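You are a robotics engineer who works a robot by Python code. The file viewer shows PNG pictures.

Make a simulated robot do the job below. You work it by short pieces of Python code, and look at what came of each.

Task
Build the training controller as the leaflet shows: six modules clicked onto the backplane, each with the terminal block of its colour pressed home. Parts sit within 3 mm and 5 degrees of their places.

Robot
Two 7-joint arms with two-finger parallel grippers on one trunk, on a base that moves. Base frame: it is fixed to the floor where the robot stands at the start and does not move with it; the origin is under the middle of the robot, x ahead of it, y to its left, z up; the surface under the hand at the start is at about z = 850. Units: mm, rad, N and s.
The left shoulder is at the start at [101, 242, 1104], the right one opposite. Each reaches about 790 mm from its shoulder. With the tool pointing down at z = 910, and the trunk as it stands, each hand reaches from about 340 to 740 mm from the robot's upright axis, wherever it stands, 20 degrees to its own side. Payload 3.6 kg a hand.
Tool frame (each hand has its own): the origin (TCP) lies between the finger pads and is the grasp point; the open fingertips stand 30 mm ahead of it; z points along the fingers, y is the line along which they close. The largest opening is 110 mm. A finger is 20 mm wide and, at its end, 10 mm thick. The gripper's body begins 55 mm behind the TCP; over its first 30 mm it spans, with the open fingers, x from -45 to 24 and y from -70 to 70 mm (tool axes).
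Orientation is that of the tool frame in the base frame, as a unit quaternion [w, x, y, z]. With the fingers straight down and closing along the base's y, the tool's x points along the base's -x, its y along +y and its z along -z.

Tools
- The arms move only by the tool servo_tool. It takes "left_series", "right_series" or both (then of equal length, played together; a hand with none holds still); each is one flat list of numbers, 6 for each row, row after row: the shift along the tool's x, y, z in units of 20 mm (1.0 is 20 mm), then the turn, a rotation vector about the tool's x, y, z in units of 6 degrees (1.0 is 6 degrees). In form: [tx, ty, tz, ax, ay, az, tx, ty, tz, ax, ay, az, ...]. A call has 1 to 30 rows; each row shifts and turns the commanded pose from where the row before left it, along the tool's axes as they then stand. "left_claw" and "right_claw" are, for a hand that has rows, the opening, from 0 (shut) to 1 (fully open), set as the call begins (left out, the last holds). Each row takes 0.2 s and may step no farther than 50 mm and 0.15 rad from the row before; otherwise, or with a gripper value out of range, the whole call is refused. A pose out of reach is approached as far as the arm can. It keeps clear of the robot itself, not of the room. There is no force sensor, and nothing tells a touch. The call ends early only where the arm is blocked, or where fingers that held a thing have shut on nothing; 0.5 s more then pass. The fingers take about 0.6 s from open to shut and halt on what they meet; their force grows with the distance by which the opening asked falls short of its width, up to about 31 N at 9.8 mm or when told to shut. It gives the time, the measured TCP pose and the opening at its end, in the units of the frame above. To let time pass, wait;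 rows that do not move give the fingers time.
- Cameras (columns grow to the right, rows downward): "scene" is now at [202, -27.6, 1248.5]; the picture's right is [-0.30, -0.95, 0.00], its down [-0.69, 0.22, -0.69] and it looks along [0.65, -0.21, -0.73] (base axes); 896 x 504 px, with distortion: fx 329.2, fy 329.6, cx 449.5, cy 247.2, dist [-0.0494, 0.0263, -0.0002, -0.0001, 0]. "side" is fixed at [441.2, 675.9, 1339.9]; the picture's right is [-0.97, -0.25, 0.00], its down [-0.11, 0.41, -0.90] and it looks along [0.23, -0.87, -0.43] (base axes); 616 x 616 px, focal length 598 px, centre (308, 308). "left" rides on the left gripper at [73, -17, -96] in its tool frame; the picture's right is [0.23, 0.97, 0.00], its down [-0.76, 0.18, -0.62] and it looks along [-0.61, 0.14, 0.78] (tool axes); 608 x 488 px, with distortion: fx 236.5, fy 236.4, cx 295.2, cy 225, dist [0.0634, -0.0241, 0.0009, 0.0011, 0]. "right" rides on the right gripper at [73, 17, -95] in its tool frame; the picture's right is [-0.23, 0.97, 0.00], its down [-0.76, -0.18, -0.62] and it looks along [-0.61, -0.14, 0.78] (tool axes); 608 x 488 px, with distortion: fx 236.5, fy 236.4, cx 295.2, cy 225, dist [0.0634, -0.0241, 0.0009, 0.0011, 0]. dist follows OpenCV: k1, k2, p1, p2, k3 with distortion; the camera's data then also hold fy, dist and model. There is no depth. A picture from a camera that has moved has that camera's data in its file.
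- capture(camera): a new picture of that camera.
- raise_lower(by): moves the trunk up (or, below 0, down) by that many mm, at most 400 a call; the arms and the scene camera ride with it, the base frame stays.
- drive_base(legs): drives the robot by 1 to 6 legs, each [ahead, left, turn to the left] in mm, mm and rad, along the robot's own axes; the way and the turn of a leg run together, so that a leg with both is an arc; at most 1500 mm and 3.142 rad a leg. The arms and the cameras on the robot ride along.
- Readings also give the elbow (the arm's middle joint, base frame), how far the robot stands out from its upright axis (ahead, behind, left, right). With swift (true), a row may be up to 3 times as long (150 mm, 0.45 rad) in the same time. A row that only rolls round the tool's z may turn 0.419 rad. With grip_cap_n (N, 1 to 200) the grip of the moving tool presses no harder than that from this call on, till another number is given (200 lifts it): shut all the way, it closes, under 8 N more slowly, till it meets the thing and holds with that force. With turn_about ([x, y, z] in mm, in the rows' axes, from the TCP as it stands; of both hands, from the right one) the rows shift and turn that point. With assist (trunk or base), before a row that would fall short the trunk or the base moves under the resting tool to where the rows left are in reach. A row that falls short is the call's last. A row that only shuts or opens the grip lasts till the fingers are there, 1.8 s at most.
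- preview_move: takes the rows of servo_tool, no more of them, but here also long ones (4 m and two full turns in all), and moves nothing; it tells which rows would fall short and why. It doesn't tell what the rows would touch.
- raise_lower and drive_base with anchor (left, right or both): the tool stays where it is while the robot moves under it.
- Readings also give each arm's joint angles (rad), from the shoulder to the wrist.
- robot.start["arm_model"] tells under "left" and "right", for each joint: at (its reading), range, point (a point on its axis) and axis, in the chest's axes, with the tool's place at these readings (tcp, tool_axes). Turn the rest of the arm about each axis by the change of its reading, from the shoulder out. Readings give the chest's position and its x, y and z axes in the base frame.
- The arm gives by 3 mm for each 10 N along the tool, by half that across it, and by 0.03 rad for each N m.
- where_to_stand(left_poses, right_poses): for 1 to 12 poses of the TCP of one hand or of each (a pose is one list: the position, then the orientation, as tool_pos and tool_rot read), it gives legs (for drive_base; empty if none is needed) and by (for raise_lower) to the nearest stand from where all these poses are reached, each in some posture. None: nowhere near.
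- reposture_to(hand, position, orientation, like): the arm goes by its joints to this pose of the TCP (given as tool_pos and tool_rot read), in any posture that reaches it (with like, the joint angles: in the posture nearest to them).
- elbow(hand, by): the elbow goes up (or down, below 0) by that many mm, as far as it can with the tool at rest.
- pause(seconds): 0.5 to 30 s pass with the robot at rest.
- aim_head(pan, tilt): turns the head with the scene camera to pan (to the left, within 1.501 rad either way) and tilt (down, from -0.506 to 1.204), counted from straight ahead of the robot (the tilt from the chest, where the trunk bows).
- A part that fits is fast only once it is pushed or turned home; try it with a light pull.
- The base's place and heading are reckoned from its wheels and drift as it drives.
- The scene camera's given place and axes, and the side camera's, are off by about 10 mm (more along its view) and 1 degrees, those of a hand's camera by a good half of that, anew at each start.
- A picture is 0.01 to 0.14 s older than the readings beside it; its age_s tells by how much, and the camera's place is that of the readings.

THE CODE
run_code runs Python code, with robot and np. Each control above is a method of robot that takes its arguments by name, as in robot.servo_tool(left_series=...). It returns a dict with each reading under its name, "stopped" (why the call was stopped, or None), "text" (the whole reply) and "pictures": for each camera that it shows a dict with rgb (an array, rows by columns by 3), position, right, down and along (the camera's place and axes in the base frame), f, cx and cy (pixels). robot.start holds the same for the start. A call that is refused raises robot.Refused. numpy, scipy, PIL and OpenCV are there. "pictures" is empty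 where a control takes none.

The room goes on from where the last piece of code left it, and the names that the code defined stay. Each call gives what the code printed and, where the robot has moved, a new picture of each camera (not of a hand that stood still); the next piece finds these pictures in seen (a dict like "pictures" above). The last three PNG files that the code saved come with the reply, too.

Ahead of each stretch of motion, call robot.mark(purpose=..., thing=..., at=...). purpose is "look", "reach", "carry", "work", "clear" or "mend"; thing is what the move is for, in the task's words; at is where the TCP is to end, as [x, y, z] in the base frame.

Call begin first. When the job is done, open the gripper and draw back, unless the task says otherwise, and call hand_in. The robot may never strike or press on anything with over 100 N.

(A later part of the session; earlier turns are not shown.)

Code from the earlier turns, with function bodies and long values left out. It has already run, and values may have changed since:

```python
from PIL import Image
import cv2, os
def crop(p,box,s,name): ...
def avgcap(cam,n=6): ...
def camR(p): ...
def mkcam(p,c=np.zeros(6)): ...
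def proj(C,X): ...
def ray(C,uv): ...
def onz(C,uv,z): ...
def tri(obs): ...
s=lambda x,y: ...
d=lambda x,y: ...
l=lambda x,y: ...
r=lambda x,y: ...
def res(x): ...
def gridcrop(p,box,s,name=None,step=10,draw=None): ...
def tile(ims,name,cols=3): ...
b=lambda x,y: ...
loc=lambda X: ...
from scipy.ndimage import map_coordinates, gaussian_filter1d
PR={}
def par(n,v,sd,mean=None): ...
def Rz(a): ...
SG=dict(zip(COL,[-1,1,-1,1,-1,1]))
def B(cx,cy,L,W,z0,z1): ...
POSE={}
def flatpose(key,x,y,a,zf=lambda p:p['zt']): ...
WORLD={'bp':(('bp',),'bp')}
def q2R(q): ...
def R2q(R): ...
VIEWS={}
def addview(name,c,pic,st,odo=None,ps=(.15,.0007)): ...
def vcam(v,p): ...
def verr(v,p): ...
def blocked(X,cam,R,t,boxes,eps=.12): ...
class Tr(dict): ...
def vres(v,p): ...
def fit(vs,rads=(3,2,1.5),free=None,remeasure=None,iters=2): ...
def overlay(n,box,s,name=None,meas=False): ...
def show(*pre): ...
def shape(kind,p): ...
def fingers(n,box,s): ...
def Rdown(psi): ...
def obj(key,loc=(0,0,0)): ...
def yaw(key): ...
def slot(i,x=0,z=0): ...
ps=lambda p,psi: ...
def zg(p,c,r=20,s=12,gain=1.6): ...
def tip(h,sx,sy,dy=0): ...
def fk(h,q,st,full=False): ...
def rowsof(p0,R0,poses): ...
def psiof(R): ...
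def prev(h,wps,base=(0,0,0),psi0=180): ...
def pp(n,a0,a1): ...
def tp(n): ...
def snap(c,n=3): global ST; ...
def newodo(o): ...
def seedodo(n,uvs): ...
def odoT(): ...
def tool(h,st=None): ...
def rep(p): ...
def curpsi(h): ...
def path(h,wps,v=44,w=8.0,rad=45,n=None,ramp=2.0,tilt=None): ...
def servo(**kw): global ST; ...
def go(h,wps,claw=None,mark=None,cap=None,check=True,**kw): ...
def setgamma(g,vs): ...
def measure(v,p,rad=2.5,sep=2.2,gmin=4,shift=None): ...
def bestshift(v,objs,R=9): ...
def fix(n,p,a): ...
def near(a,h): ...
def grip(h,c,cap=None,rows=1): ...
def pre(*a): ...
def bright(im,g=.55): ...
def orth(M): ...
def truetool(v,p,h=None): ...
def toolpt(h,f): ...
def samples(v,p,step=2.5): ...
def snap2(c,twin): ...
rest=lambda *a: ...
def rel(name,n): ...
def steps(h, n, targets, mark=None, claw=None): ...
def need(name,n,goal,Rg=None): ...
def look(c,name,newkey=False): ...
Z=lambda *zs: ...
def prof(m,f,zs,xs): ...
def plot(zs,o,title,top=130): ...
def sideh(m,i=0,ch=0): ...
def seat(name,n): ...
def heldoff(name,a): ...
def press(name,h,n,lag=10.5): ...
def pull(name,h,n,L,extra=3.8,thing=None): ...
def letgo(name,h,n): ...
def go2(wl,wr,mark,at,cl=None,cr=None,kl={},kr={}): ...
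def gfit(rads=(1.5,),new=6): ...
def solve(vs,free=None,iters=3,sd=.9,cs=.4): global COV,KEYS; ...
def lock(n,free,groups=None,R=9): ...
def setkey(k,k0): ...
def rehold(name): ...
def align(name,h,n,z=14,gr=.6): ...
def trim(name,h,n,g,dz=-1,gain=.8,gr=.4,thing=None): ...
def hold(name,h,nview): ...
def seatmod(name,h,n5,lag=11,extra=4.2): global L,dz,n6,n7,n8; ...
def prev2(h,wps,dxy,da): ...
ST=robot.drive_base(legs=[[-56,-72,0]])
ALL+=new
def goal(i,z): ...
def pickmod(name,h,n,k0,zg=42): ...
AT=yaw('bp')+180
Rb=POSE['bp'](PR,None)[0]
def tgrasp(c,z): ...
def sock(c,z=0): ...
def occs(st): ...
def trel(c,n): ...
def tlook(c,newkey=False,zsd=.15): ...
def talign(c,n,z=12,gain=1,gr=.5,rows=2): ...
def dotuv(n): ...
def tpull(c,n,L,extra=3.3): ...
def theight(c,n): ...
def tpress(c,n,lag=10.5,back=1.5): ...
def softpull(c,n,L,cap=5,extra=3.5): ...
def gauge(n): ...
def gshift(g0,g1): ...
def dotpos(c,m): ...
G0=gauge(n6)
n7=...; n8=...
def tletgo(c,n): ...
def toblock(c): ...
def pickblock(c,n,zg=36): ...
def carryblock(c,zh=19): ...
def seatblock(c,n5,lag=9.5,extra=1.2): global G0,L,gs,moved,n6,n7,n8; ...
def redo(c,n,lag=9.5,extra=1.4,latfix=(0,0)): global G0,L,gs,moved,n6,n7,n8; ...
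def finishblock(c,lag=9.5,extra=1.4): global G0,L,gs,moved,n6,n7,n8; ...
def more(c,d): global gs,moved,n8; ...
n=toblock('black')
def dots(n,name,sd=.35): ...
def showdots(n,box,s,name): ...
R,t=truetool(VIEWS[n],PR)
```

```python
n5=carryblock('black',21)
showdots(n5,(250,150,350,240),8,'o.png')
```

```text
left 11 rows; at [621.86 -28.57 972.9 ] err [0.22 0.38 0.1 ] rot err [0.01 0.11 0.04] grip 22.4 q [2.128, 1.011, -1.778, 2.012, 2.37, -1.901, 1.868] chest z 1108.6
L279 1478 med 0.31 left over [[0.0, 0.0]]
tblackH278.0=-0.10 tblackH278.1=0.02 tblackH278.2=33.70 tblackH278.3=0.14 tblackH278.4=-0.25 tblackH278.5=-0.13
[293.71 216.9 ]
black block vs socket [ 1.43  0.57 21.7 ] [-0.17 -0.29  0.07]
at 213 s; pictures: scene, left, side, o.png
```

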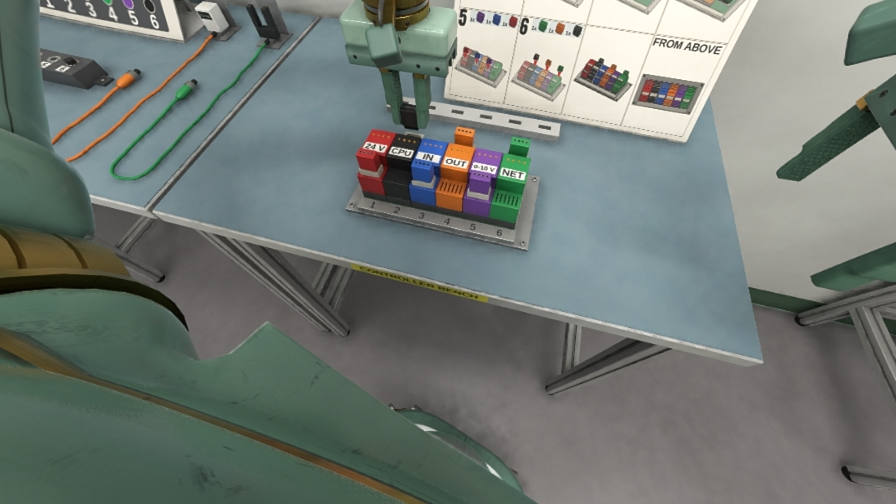

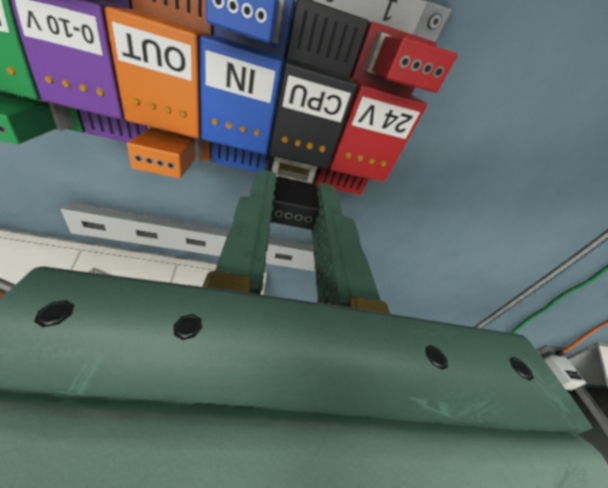

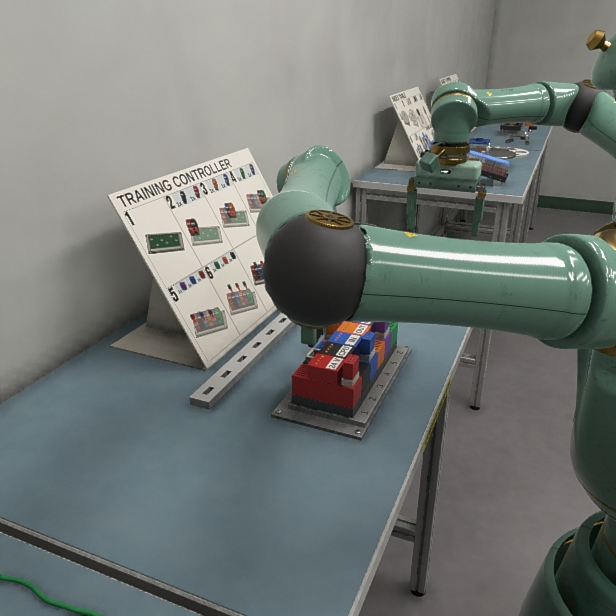

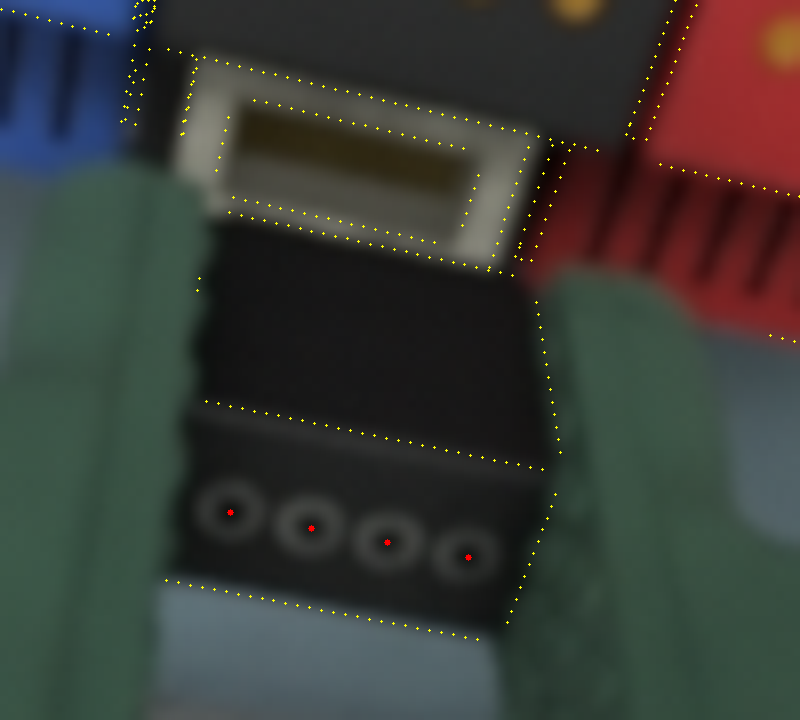

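```python
c='black'; moved=None
n6,e=talign(c,n5,12,.75)
if np.abs(e[:2]-[.2,0]).max()>=.75: n6,e=talign(c,n6,min(e[2],11),.8,.3,1)
ALL.append(n6)
if np.abs(e[:2]-[.2,0]).max()<.85: finishblock(c,lag=10.5,extra=1.5)
print(moved)
```

```text
asked [-1.05 -0.33 -9.7 ] got [ 0.07  1.6  -9.  ] z 963.9 turn [ 0.11 -0.01 -0.  ] grip 22.4 t 213.2
L280 1546 med 0.31 left over [[0.0, 0.0]]
black block vs socket [-0.11  1.64 12.24] [-0.07 -0.27  0.03]
asked [-0.06 -1.33 -1.24] got [-1.47 -1.63 -1.7 ] z 962.2 turn [-0.11  0.01  0.  ] grip 22.4 t 214.0
L281 1562 med 0.3 left over [[0.0, 0.0]]
black block vs socket [ 0.55  0.18 10.8 ] [-0.17 -0.27  0.04]
asked [ -0.34  -0.06 -13.3 ] got [  1.1   -0.08 -10.4 ] z 951.8 turn [ 0.11 -0.12 -0.12] grip 22.4 t 216.2
L284 1620 med 0.27 left over [[0.0, 0.0]]
black block vs socket [0.23 0.14 0.53] [-0.02 -0.41  0.  ]
lag 3.044448199408862 height 34.23954508420047 dots [0. 0.] gauge [0.2042, -0.0965, 0.9741]
dots at [0.5  0.24] tool [-0.01  0.04 34.24] [-0.14 -0.2   0.14]
gauge [ 0.05 -0.28]
asked [0.   0.   4.54] got [0. 0. 0.] z 951.8 turn [0. 0. 0.] grip 22.4 t 216.9
L286 1616 med 0.27 left over [[0.0, 0.0]]
dots at [0.5  0.26] tool [-0.03  0.05 34.25] [-0.13 -0.19  0.13]
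gauge [-0.01  0.13] moved 0.01206518963886083
0.01206518963886083
at 217 s; pictures: scene, left, side
```

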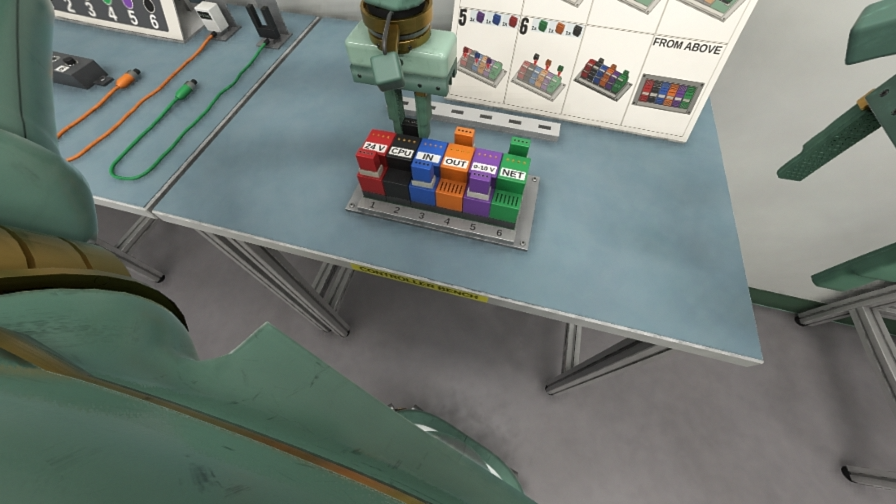

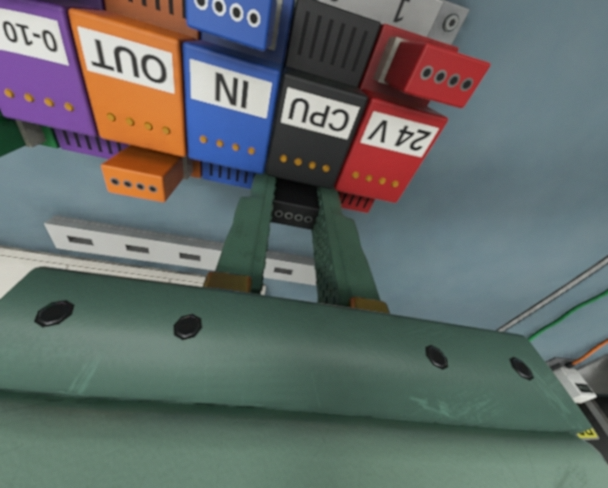

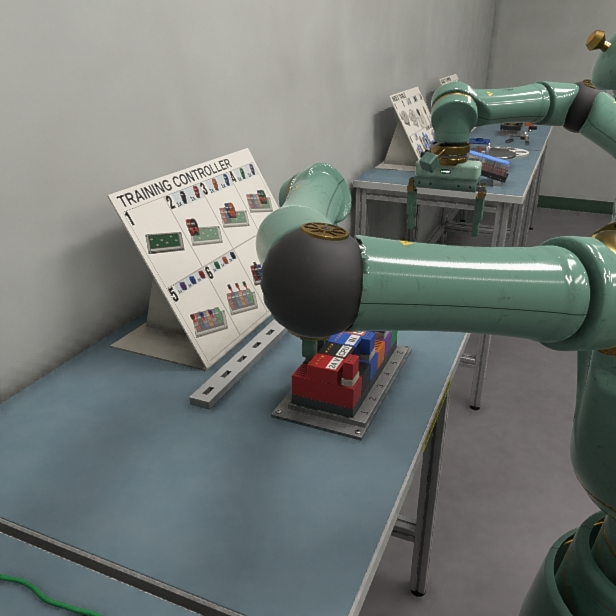

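```python
up,m=tletgo('black',n8)
showdots(m,(250,150,350,240),8,'o.png')
```

```text
grip 40.0 moved [-0.08 -0.49 -0.5 ] [0. 0. 0.]
L289 1613 med 0.32 left over [[0.0, 0.0]]
{'L289': (1616, 0.31)}
black block vs socket [0.33 0.33 0.03] [0.   0.   0.05]
dots at [0.4  0.28] tool [ 0.13 -0.43 34.58] [-0.11 -0.11  0.12]
spring [ 0.16 -0.47  0.33] 217.7
at 218 s; pictures: scene, left, side, o.png
```

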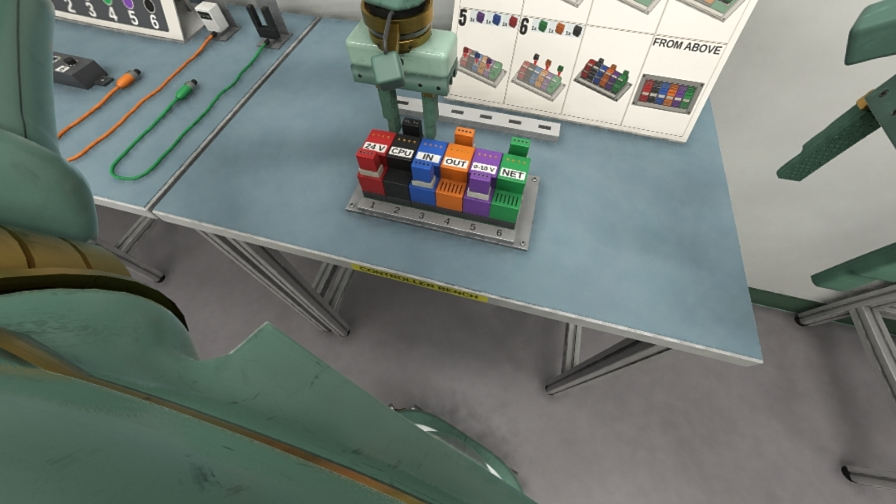

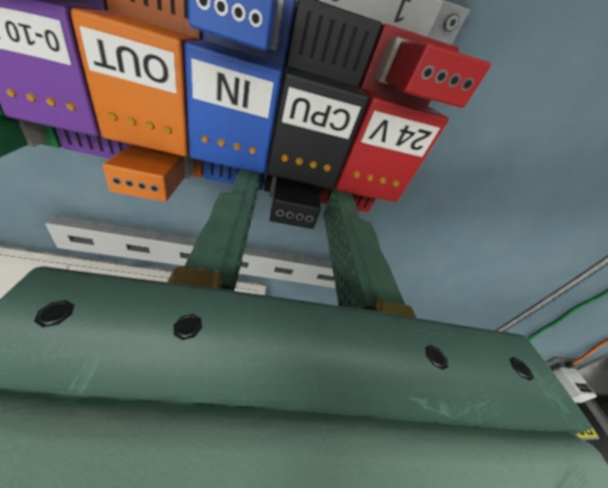

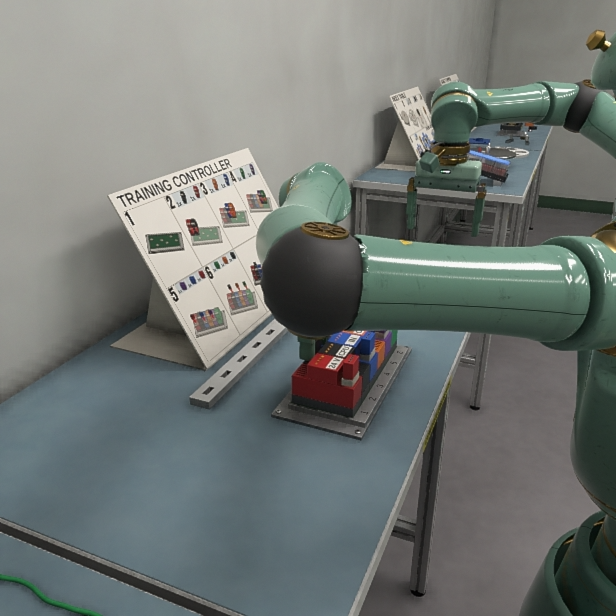

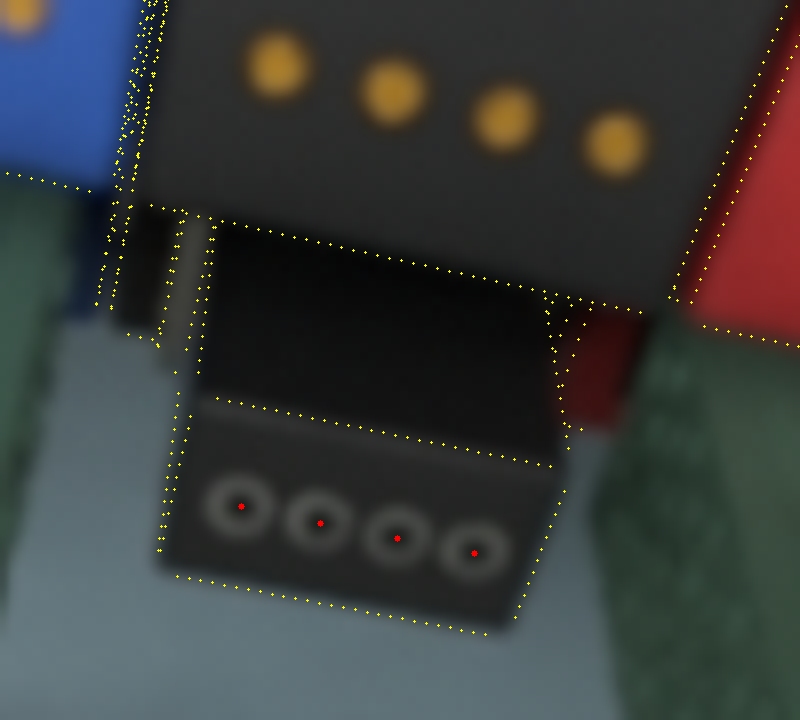

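```python
print(list(VIEWS)[-14:])
for k in (n6,n7,n8,m):
    try: print(k,np.round(gshift(G0,gauge(k)),3))
    except Exception as e: print(k,e)
try:
    Go=gauge('L265')
    for k in ('L265','L268','L270','L273'): print(k,gshift(Go,gauge(k)))
except Exception as e: print(e)
```

```text
['S271', 'L273', 'L274', 'L275', 'L277', 'L279', 'L280', 'L281', 'S282', 'L284', 'S285', 'L286', 'S287', 'L289']
L281 [-0.01  0.  ]
L284 [-0.01  0.  ]
L286 [-0.02  0.  ]
L289 [-0.02  0.  ]
L265 [-0. -0.]
L268 [-0. -0.]
L270 [0. 0.]
L273 [-0.  0.]
at 218 s; pictures: none, as the robot has not moved
```

```python
def ledcentre(n,c):
    v=VIEWS[n]; C=vcam(v,PR); img=v['img'].astype(float)
    xs=np.arange(8,20,.1); ys=np.arange(-14,14.01,.1)
    X,Y=np.meshgrid(xs,ys,indexing='ij'); R,t=POSE[WORLD[c][1]](PR,v)
    P=t+np.stack([X,Y,np.full_like(X,PR['mh2']+.4)],-1).reshape(-1,3)@R.T
    uv=proj(C,P); I=np.stack([map_coordinates(img[...,k],[uv[:,1]-.5,uv[:,0]-.5],order=3,mode='nearest') for k in range(3)],-1).reshape(X.shape+(3,))
    D=np.linalg.norm(I-np.median(I.reshape(-1,3),0),axis=-1); D=np.clip(D-.4*D.max(),0,None)
    from scipy.ndimage import label
    lab,k=label(D>0); out=[]
    for i in range(1,k+1):
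        w=D*(lab==i)
        if (lab==i).sum()>200: out.append(((w*X).sum()/w.sum(),(w*Y).sum()/w.sum()))
    return np.array(out)
for n_,c_ in ((m,'black'),('L273','orange'),(m,'blue'),(m,'red'),('L273','green')):
    o=ledcentre(n_,c_); print(n_,c_,len(o),np.round(o.mean(0),2),np.round(np.sort(o[:,1]),2))
for c_ in SG: 
    print(c_,np.round(Rb.T@(obj(WORLD[c_][1])-obj('bp')),2))
```

```text
L289 black 4 [10.85  0.12] [-10.33  -3.37   3.63  10.53]
L273 orange 5 [12.69 -2.  ] [-10.65  -8.16  -4.05   2.71  10.14]
L289 blue 4 [10.93  0.02] [-10.46  -3.47   3.5   10.5 ]
L289 red 4 [10.88  0.17] [-10.33  -3.27   3.54  10.73]
L273 green 4 [10.84 -0.03] [-10.54  -3.54   3.44  10.52]
red [-0.12 90.39 16.07]
black [-0.09 54.18 16.07]
blue [-0.09 18.25 16.07]
orange [ -0.02 -18.01  16.07]
purple [ -0.02 -54.22  16.07]
green [  0.21 -90.77  16.07]
at 218 s; pictures: none, as the robot has not moved
```

```python
p,_=tool('left')
go('left',[(p+Rb@[4,0,0]+[0,0,70],AT),(np.array([560,200,1040.]),AT)],claw=.7,mark=('clear','black terminal block'),v=36,rad=22)
print(tool('left')[0],tool('right')[0],ST['left_grip_width'],ST['right_grip_width'])
```

```text
left 10 rows; at [ 564.07  198.77 1039.8 ] err [ 4.07 -1.23 -0.2 ] rot err [-0.11  0.01  0.16] grip 77.0 q [1.632, 1.759, -0.958, 2.194, 2.827, -2.466, 1.726] chest z 1108.8
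[ 564.07  198.77 1039.8 ] [ 469.9  -424.72 1018.7 ] 77.0 109.8
at 221 s; pictures: scene, left, side
```

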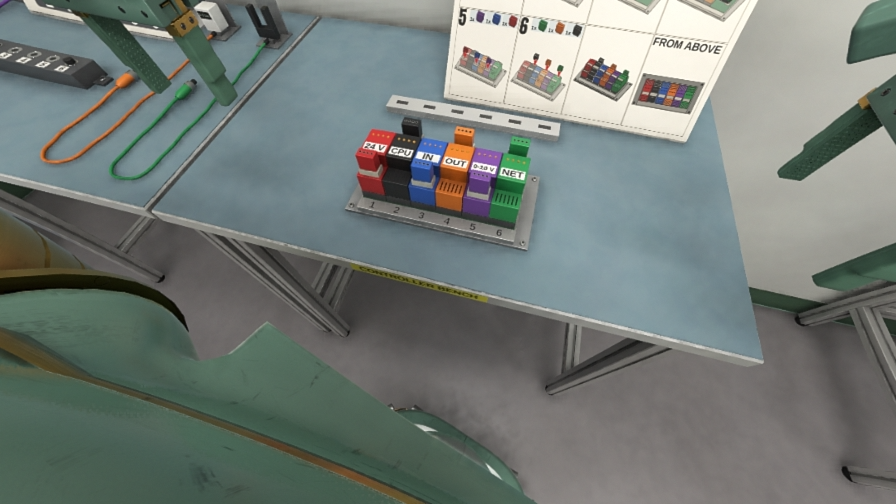

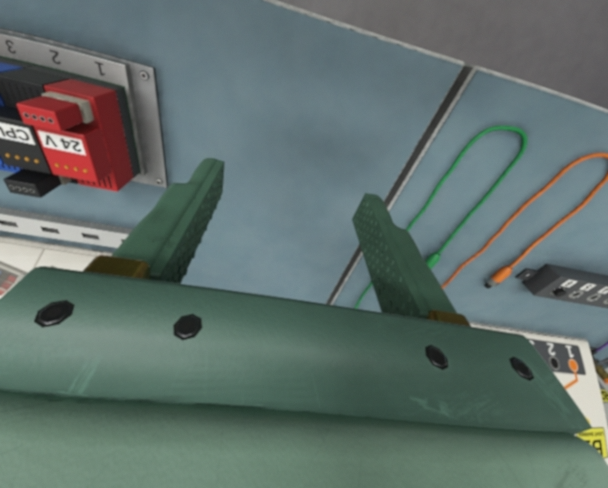

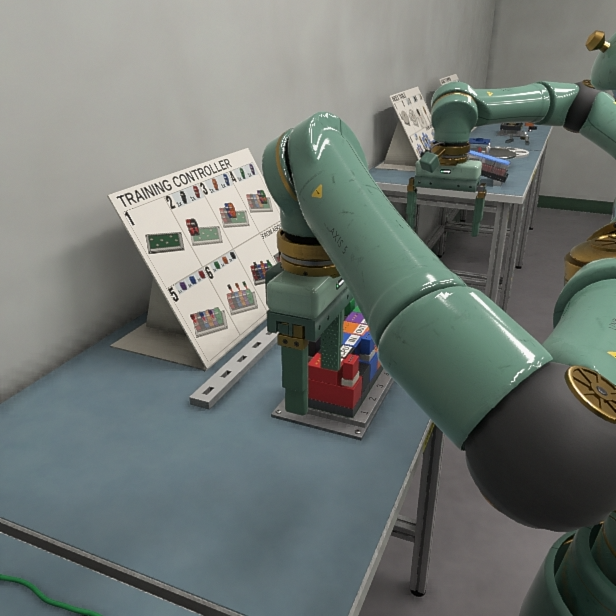

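```python
nf=snap('S'); lock(nf,pre(nf+':'))
a=overlay(nf,(335,105,550,260),5.5); Image.fromarray(a).save('f1.png')
gridcrop(VIEWS[nf]['pic'],(565,30,725,125),7,'f2.png')
nl=snap('L'); lock(nl,pre(nl+':')); overlay(nl,(0,25,180,215),5,'f3.png')
for c_ in SG: trel(c_,nf)
```

```text
S299 478 med 0.21 left over [[0.0, 0.0]]
L300 445 med 0.25 left over [[0.5, 0.0]]
red block vs socket [0.03 0.52 0.03] [0.   0.   0.49]
black block vs socket [0.33 0.33 0.03] [0.   0.   0.05]
blue block vs socket [ 0.17 -0.15  0.03] [ 0.    0.   -0.13]
orange block vs socket [0.37 0.02 0.03] [0.   0.   0.34]
purple block vs socket [ 0.03 -0.18  0.03] [0.   0.   0.07]
green block vs socket [ 0.09 -0.19  0.03] [0.   0.   0.27]
at 221 s; pictures: f1.png, f2.png, f3.png
```

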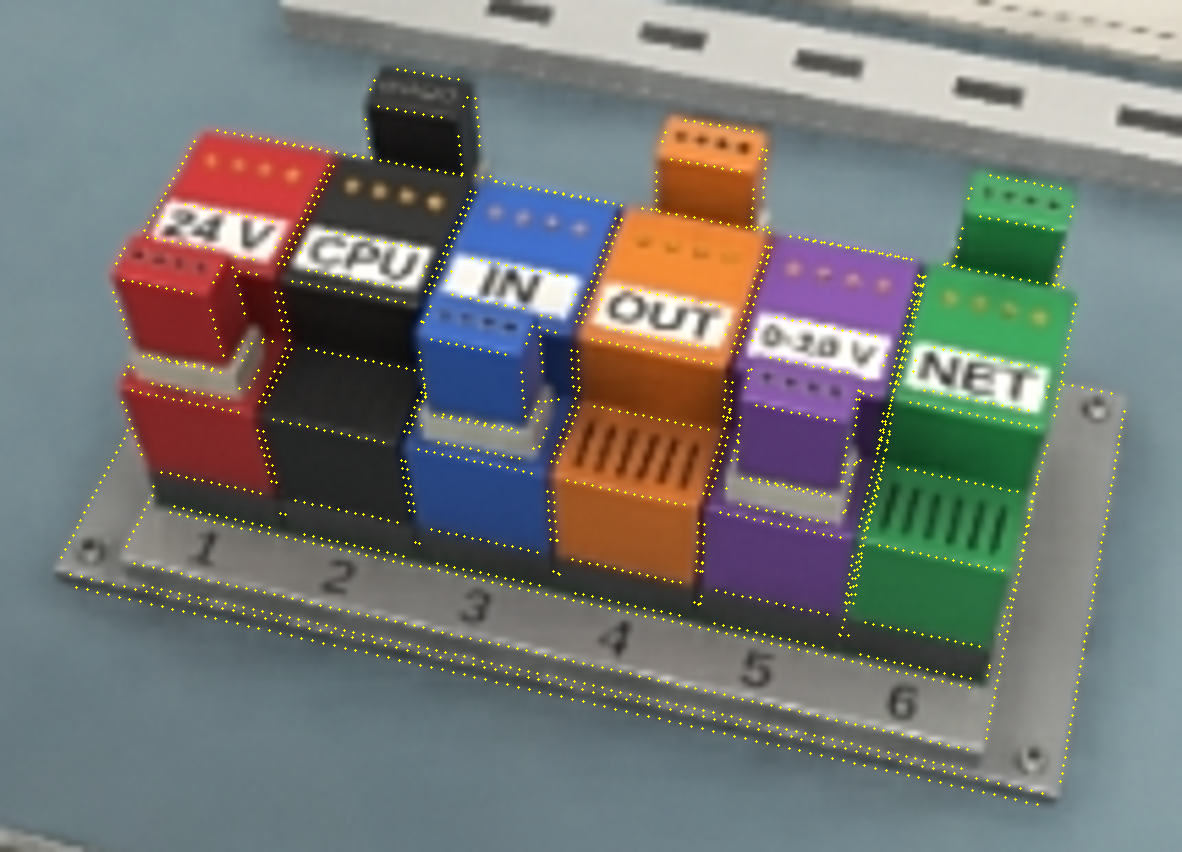

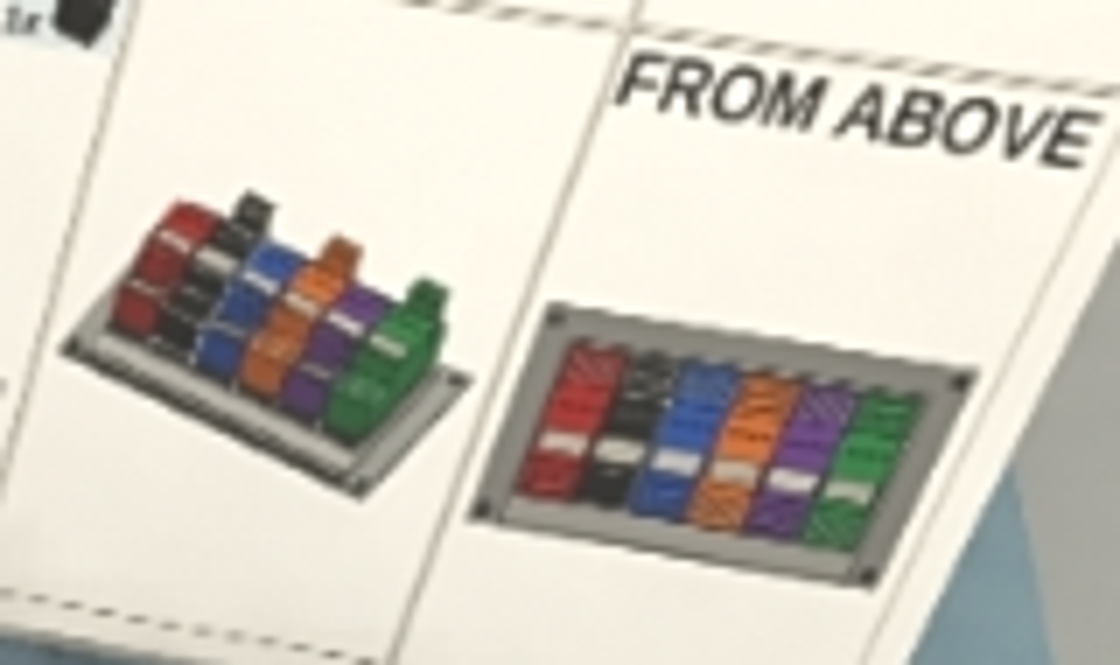

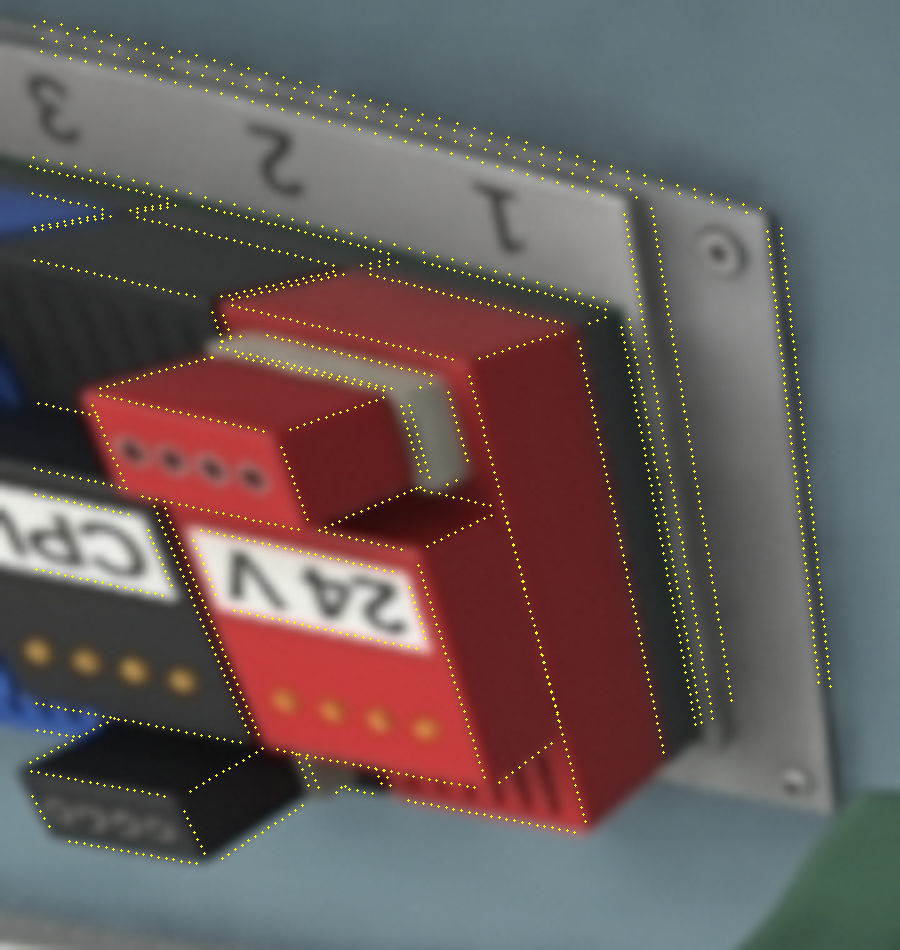

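Request:
hand_in()

```text
Handed in.
```

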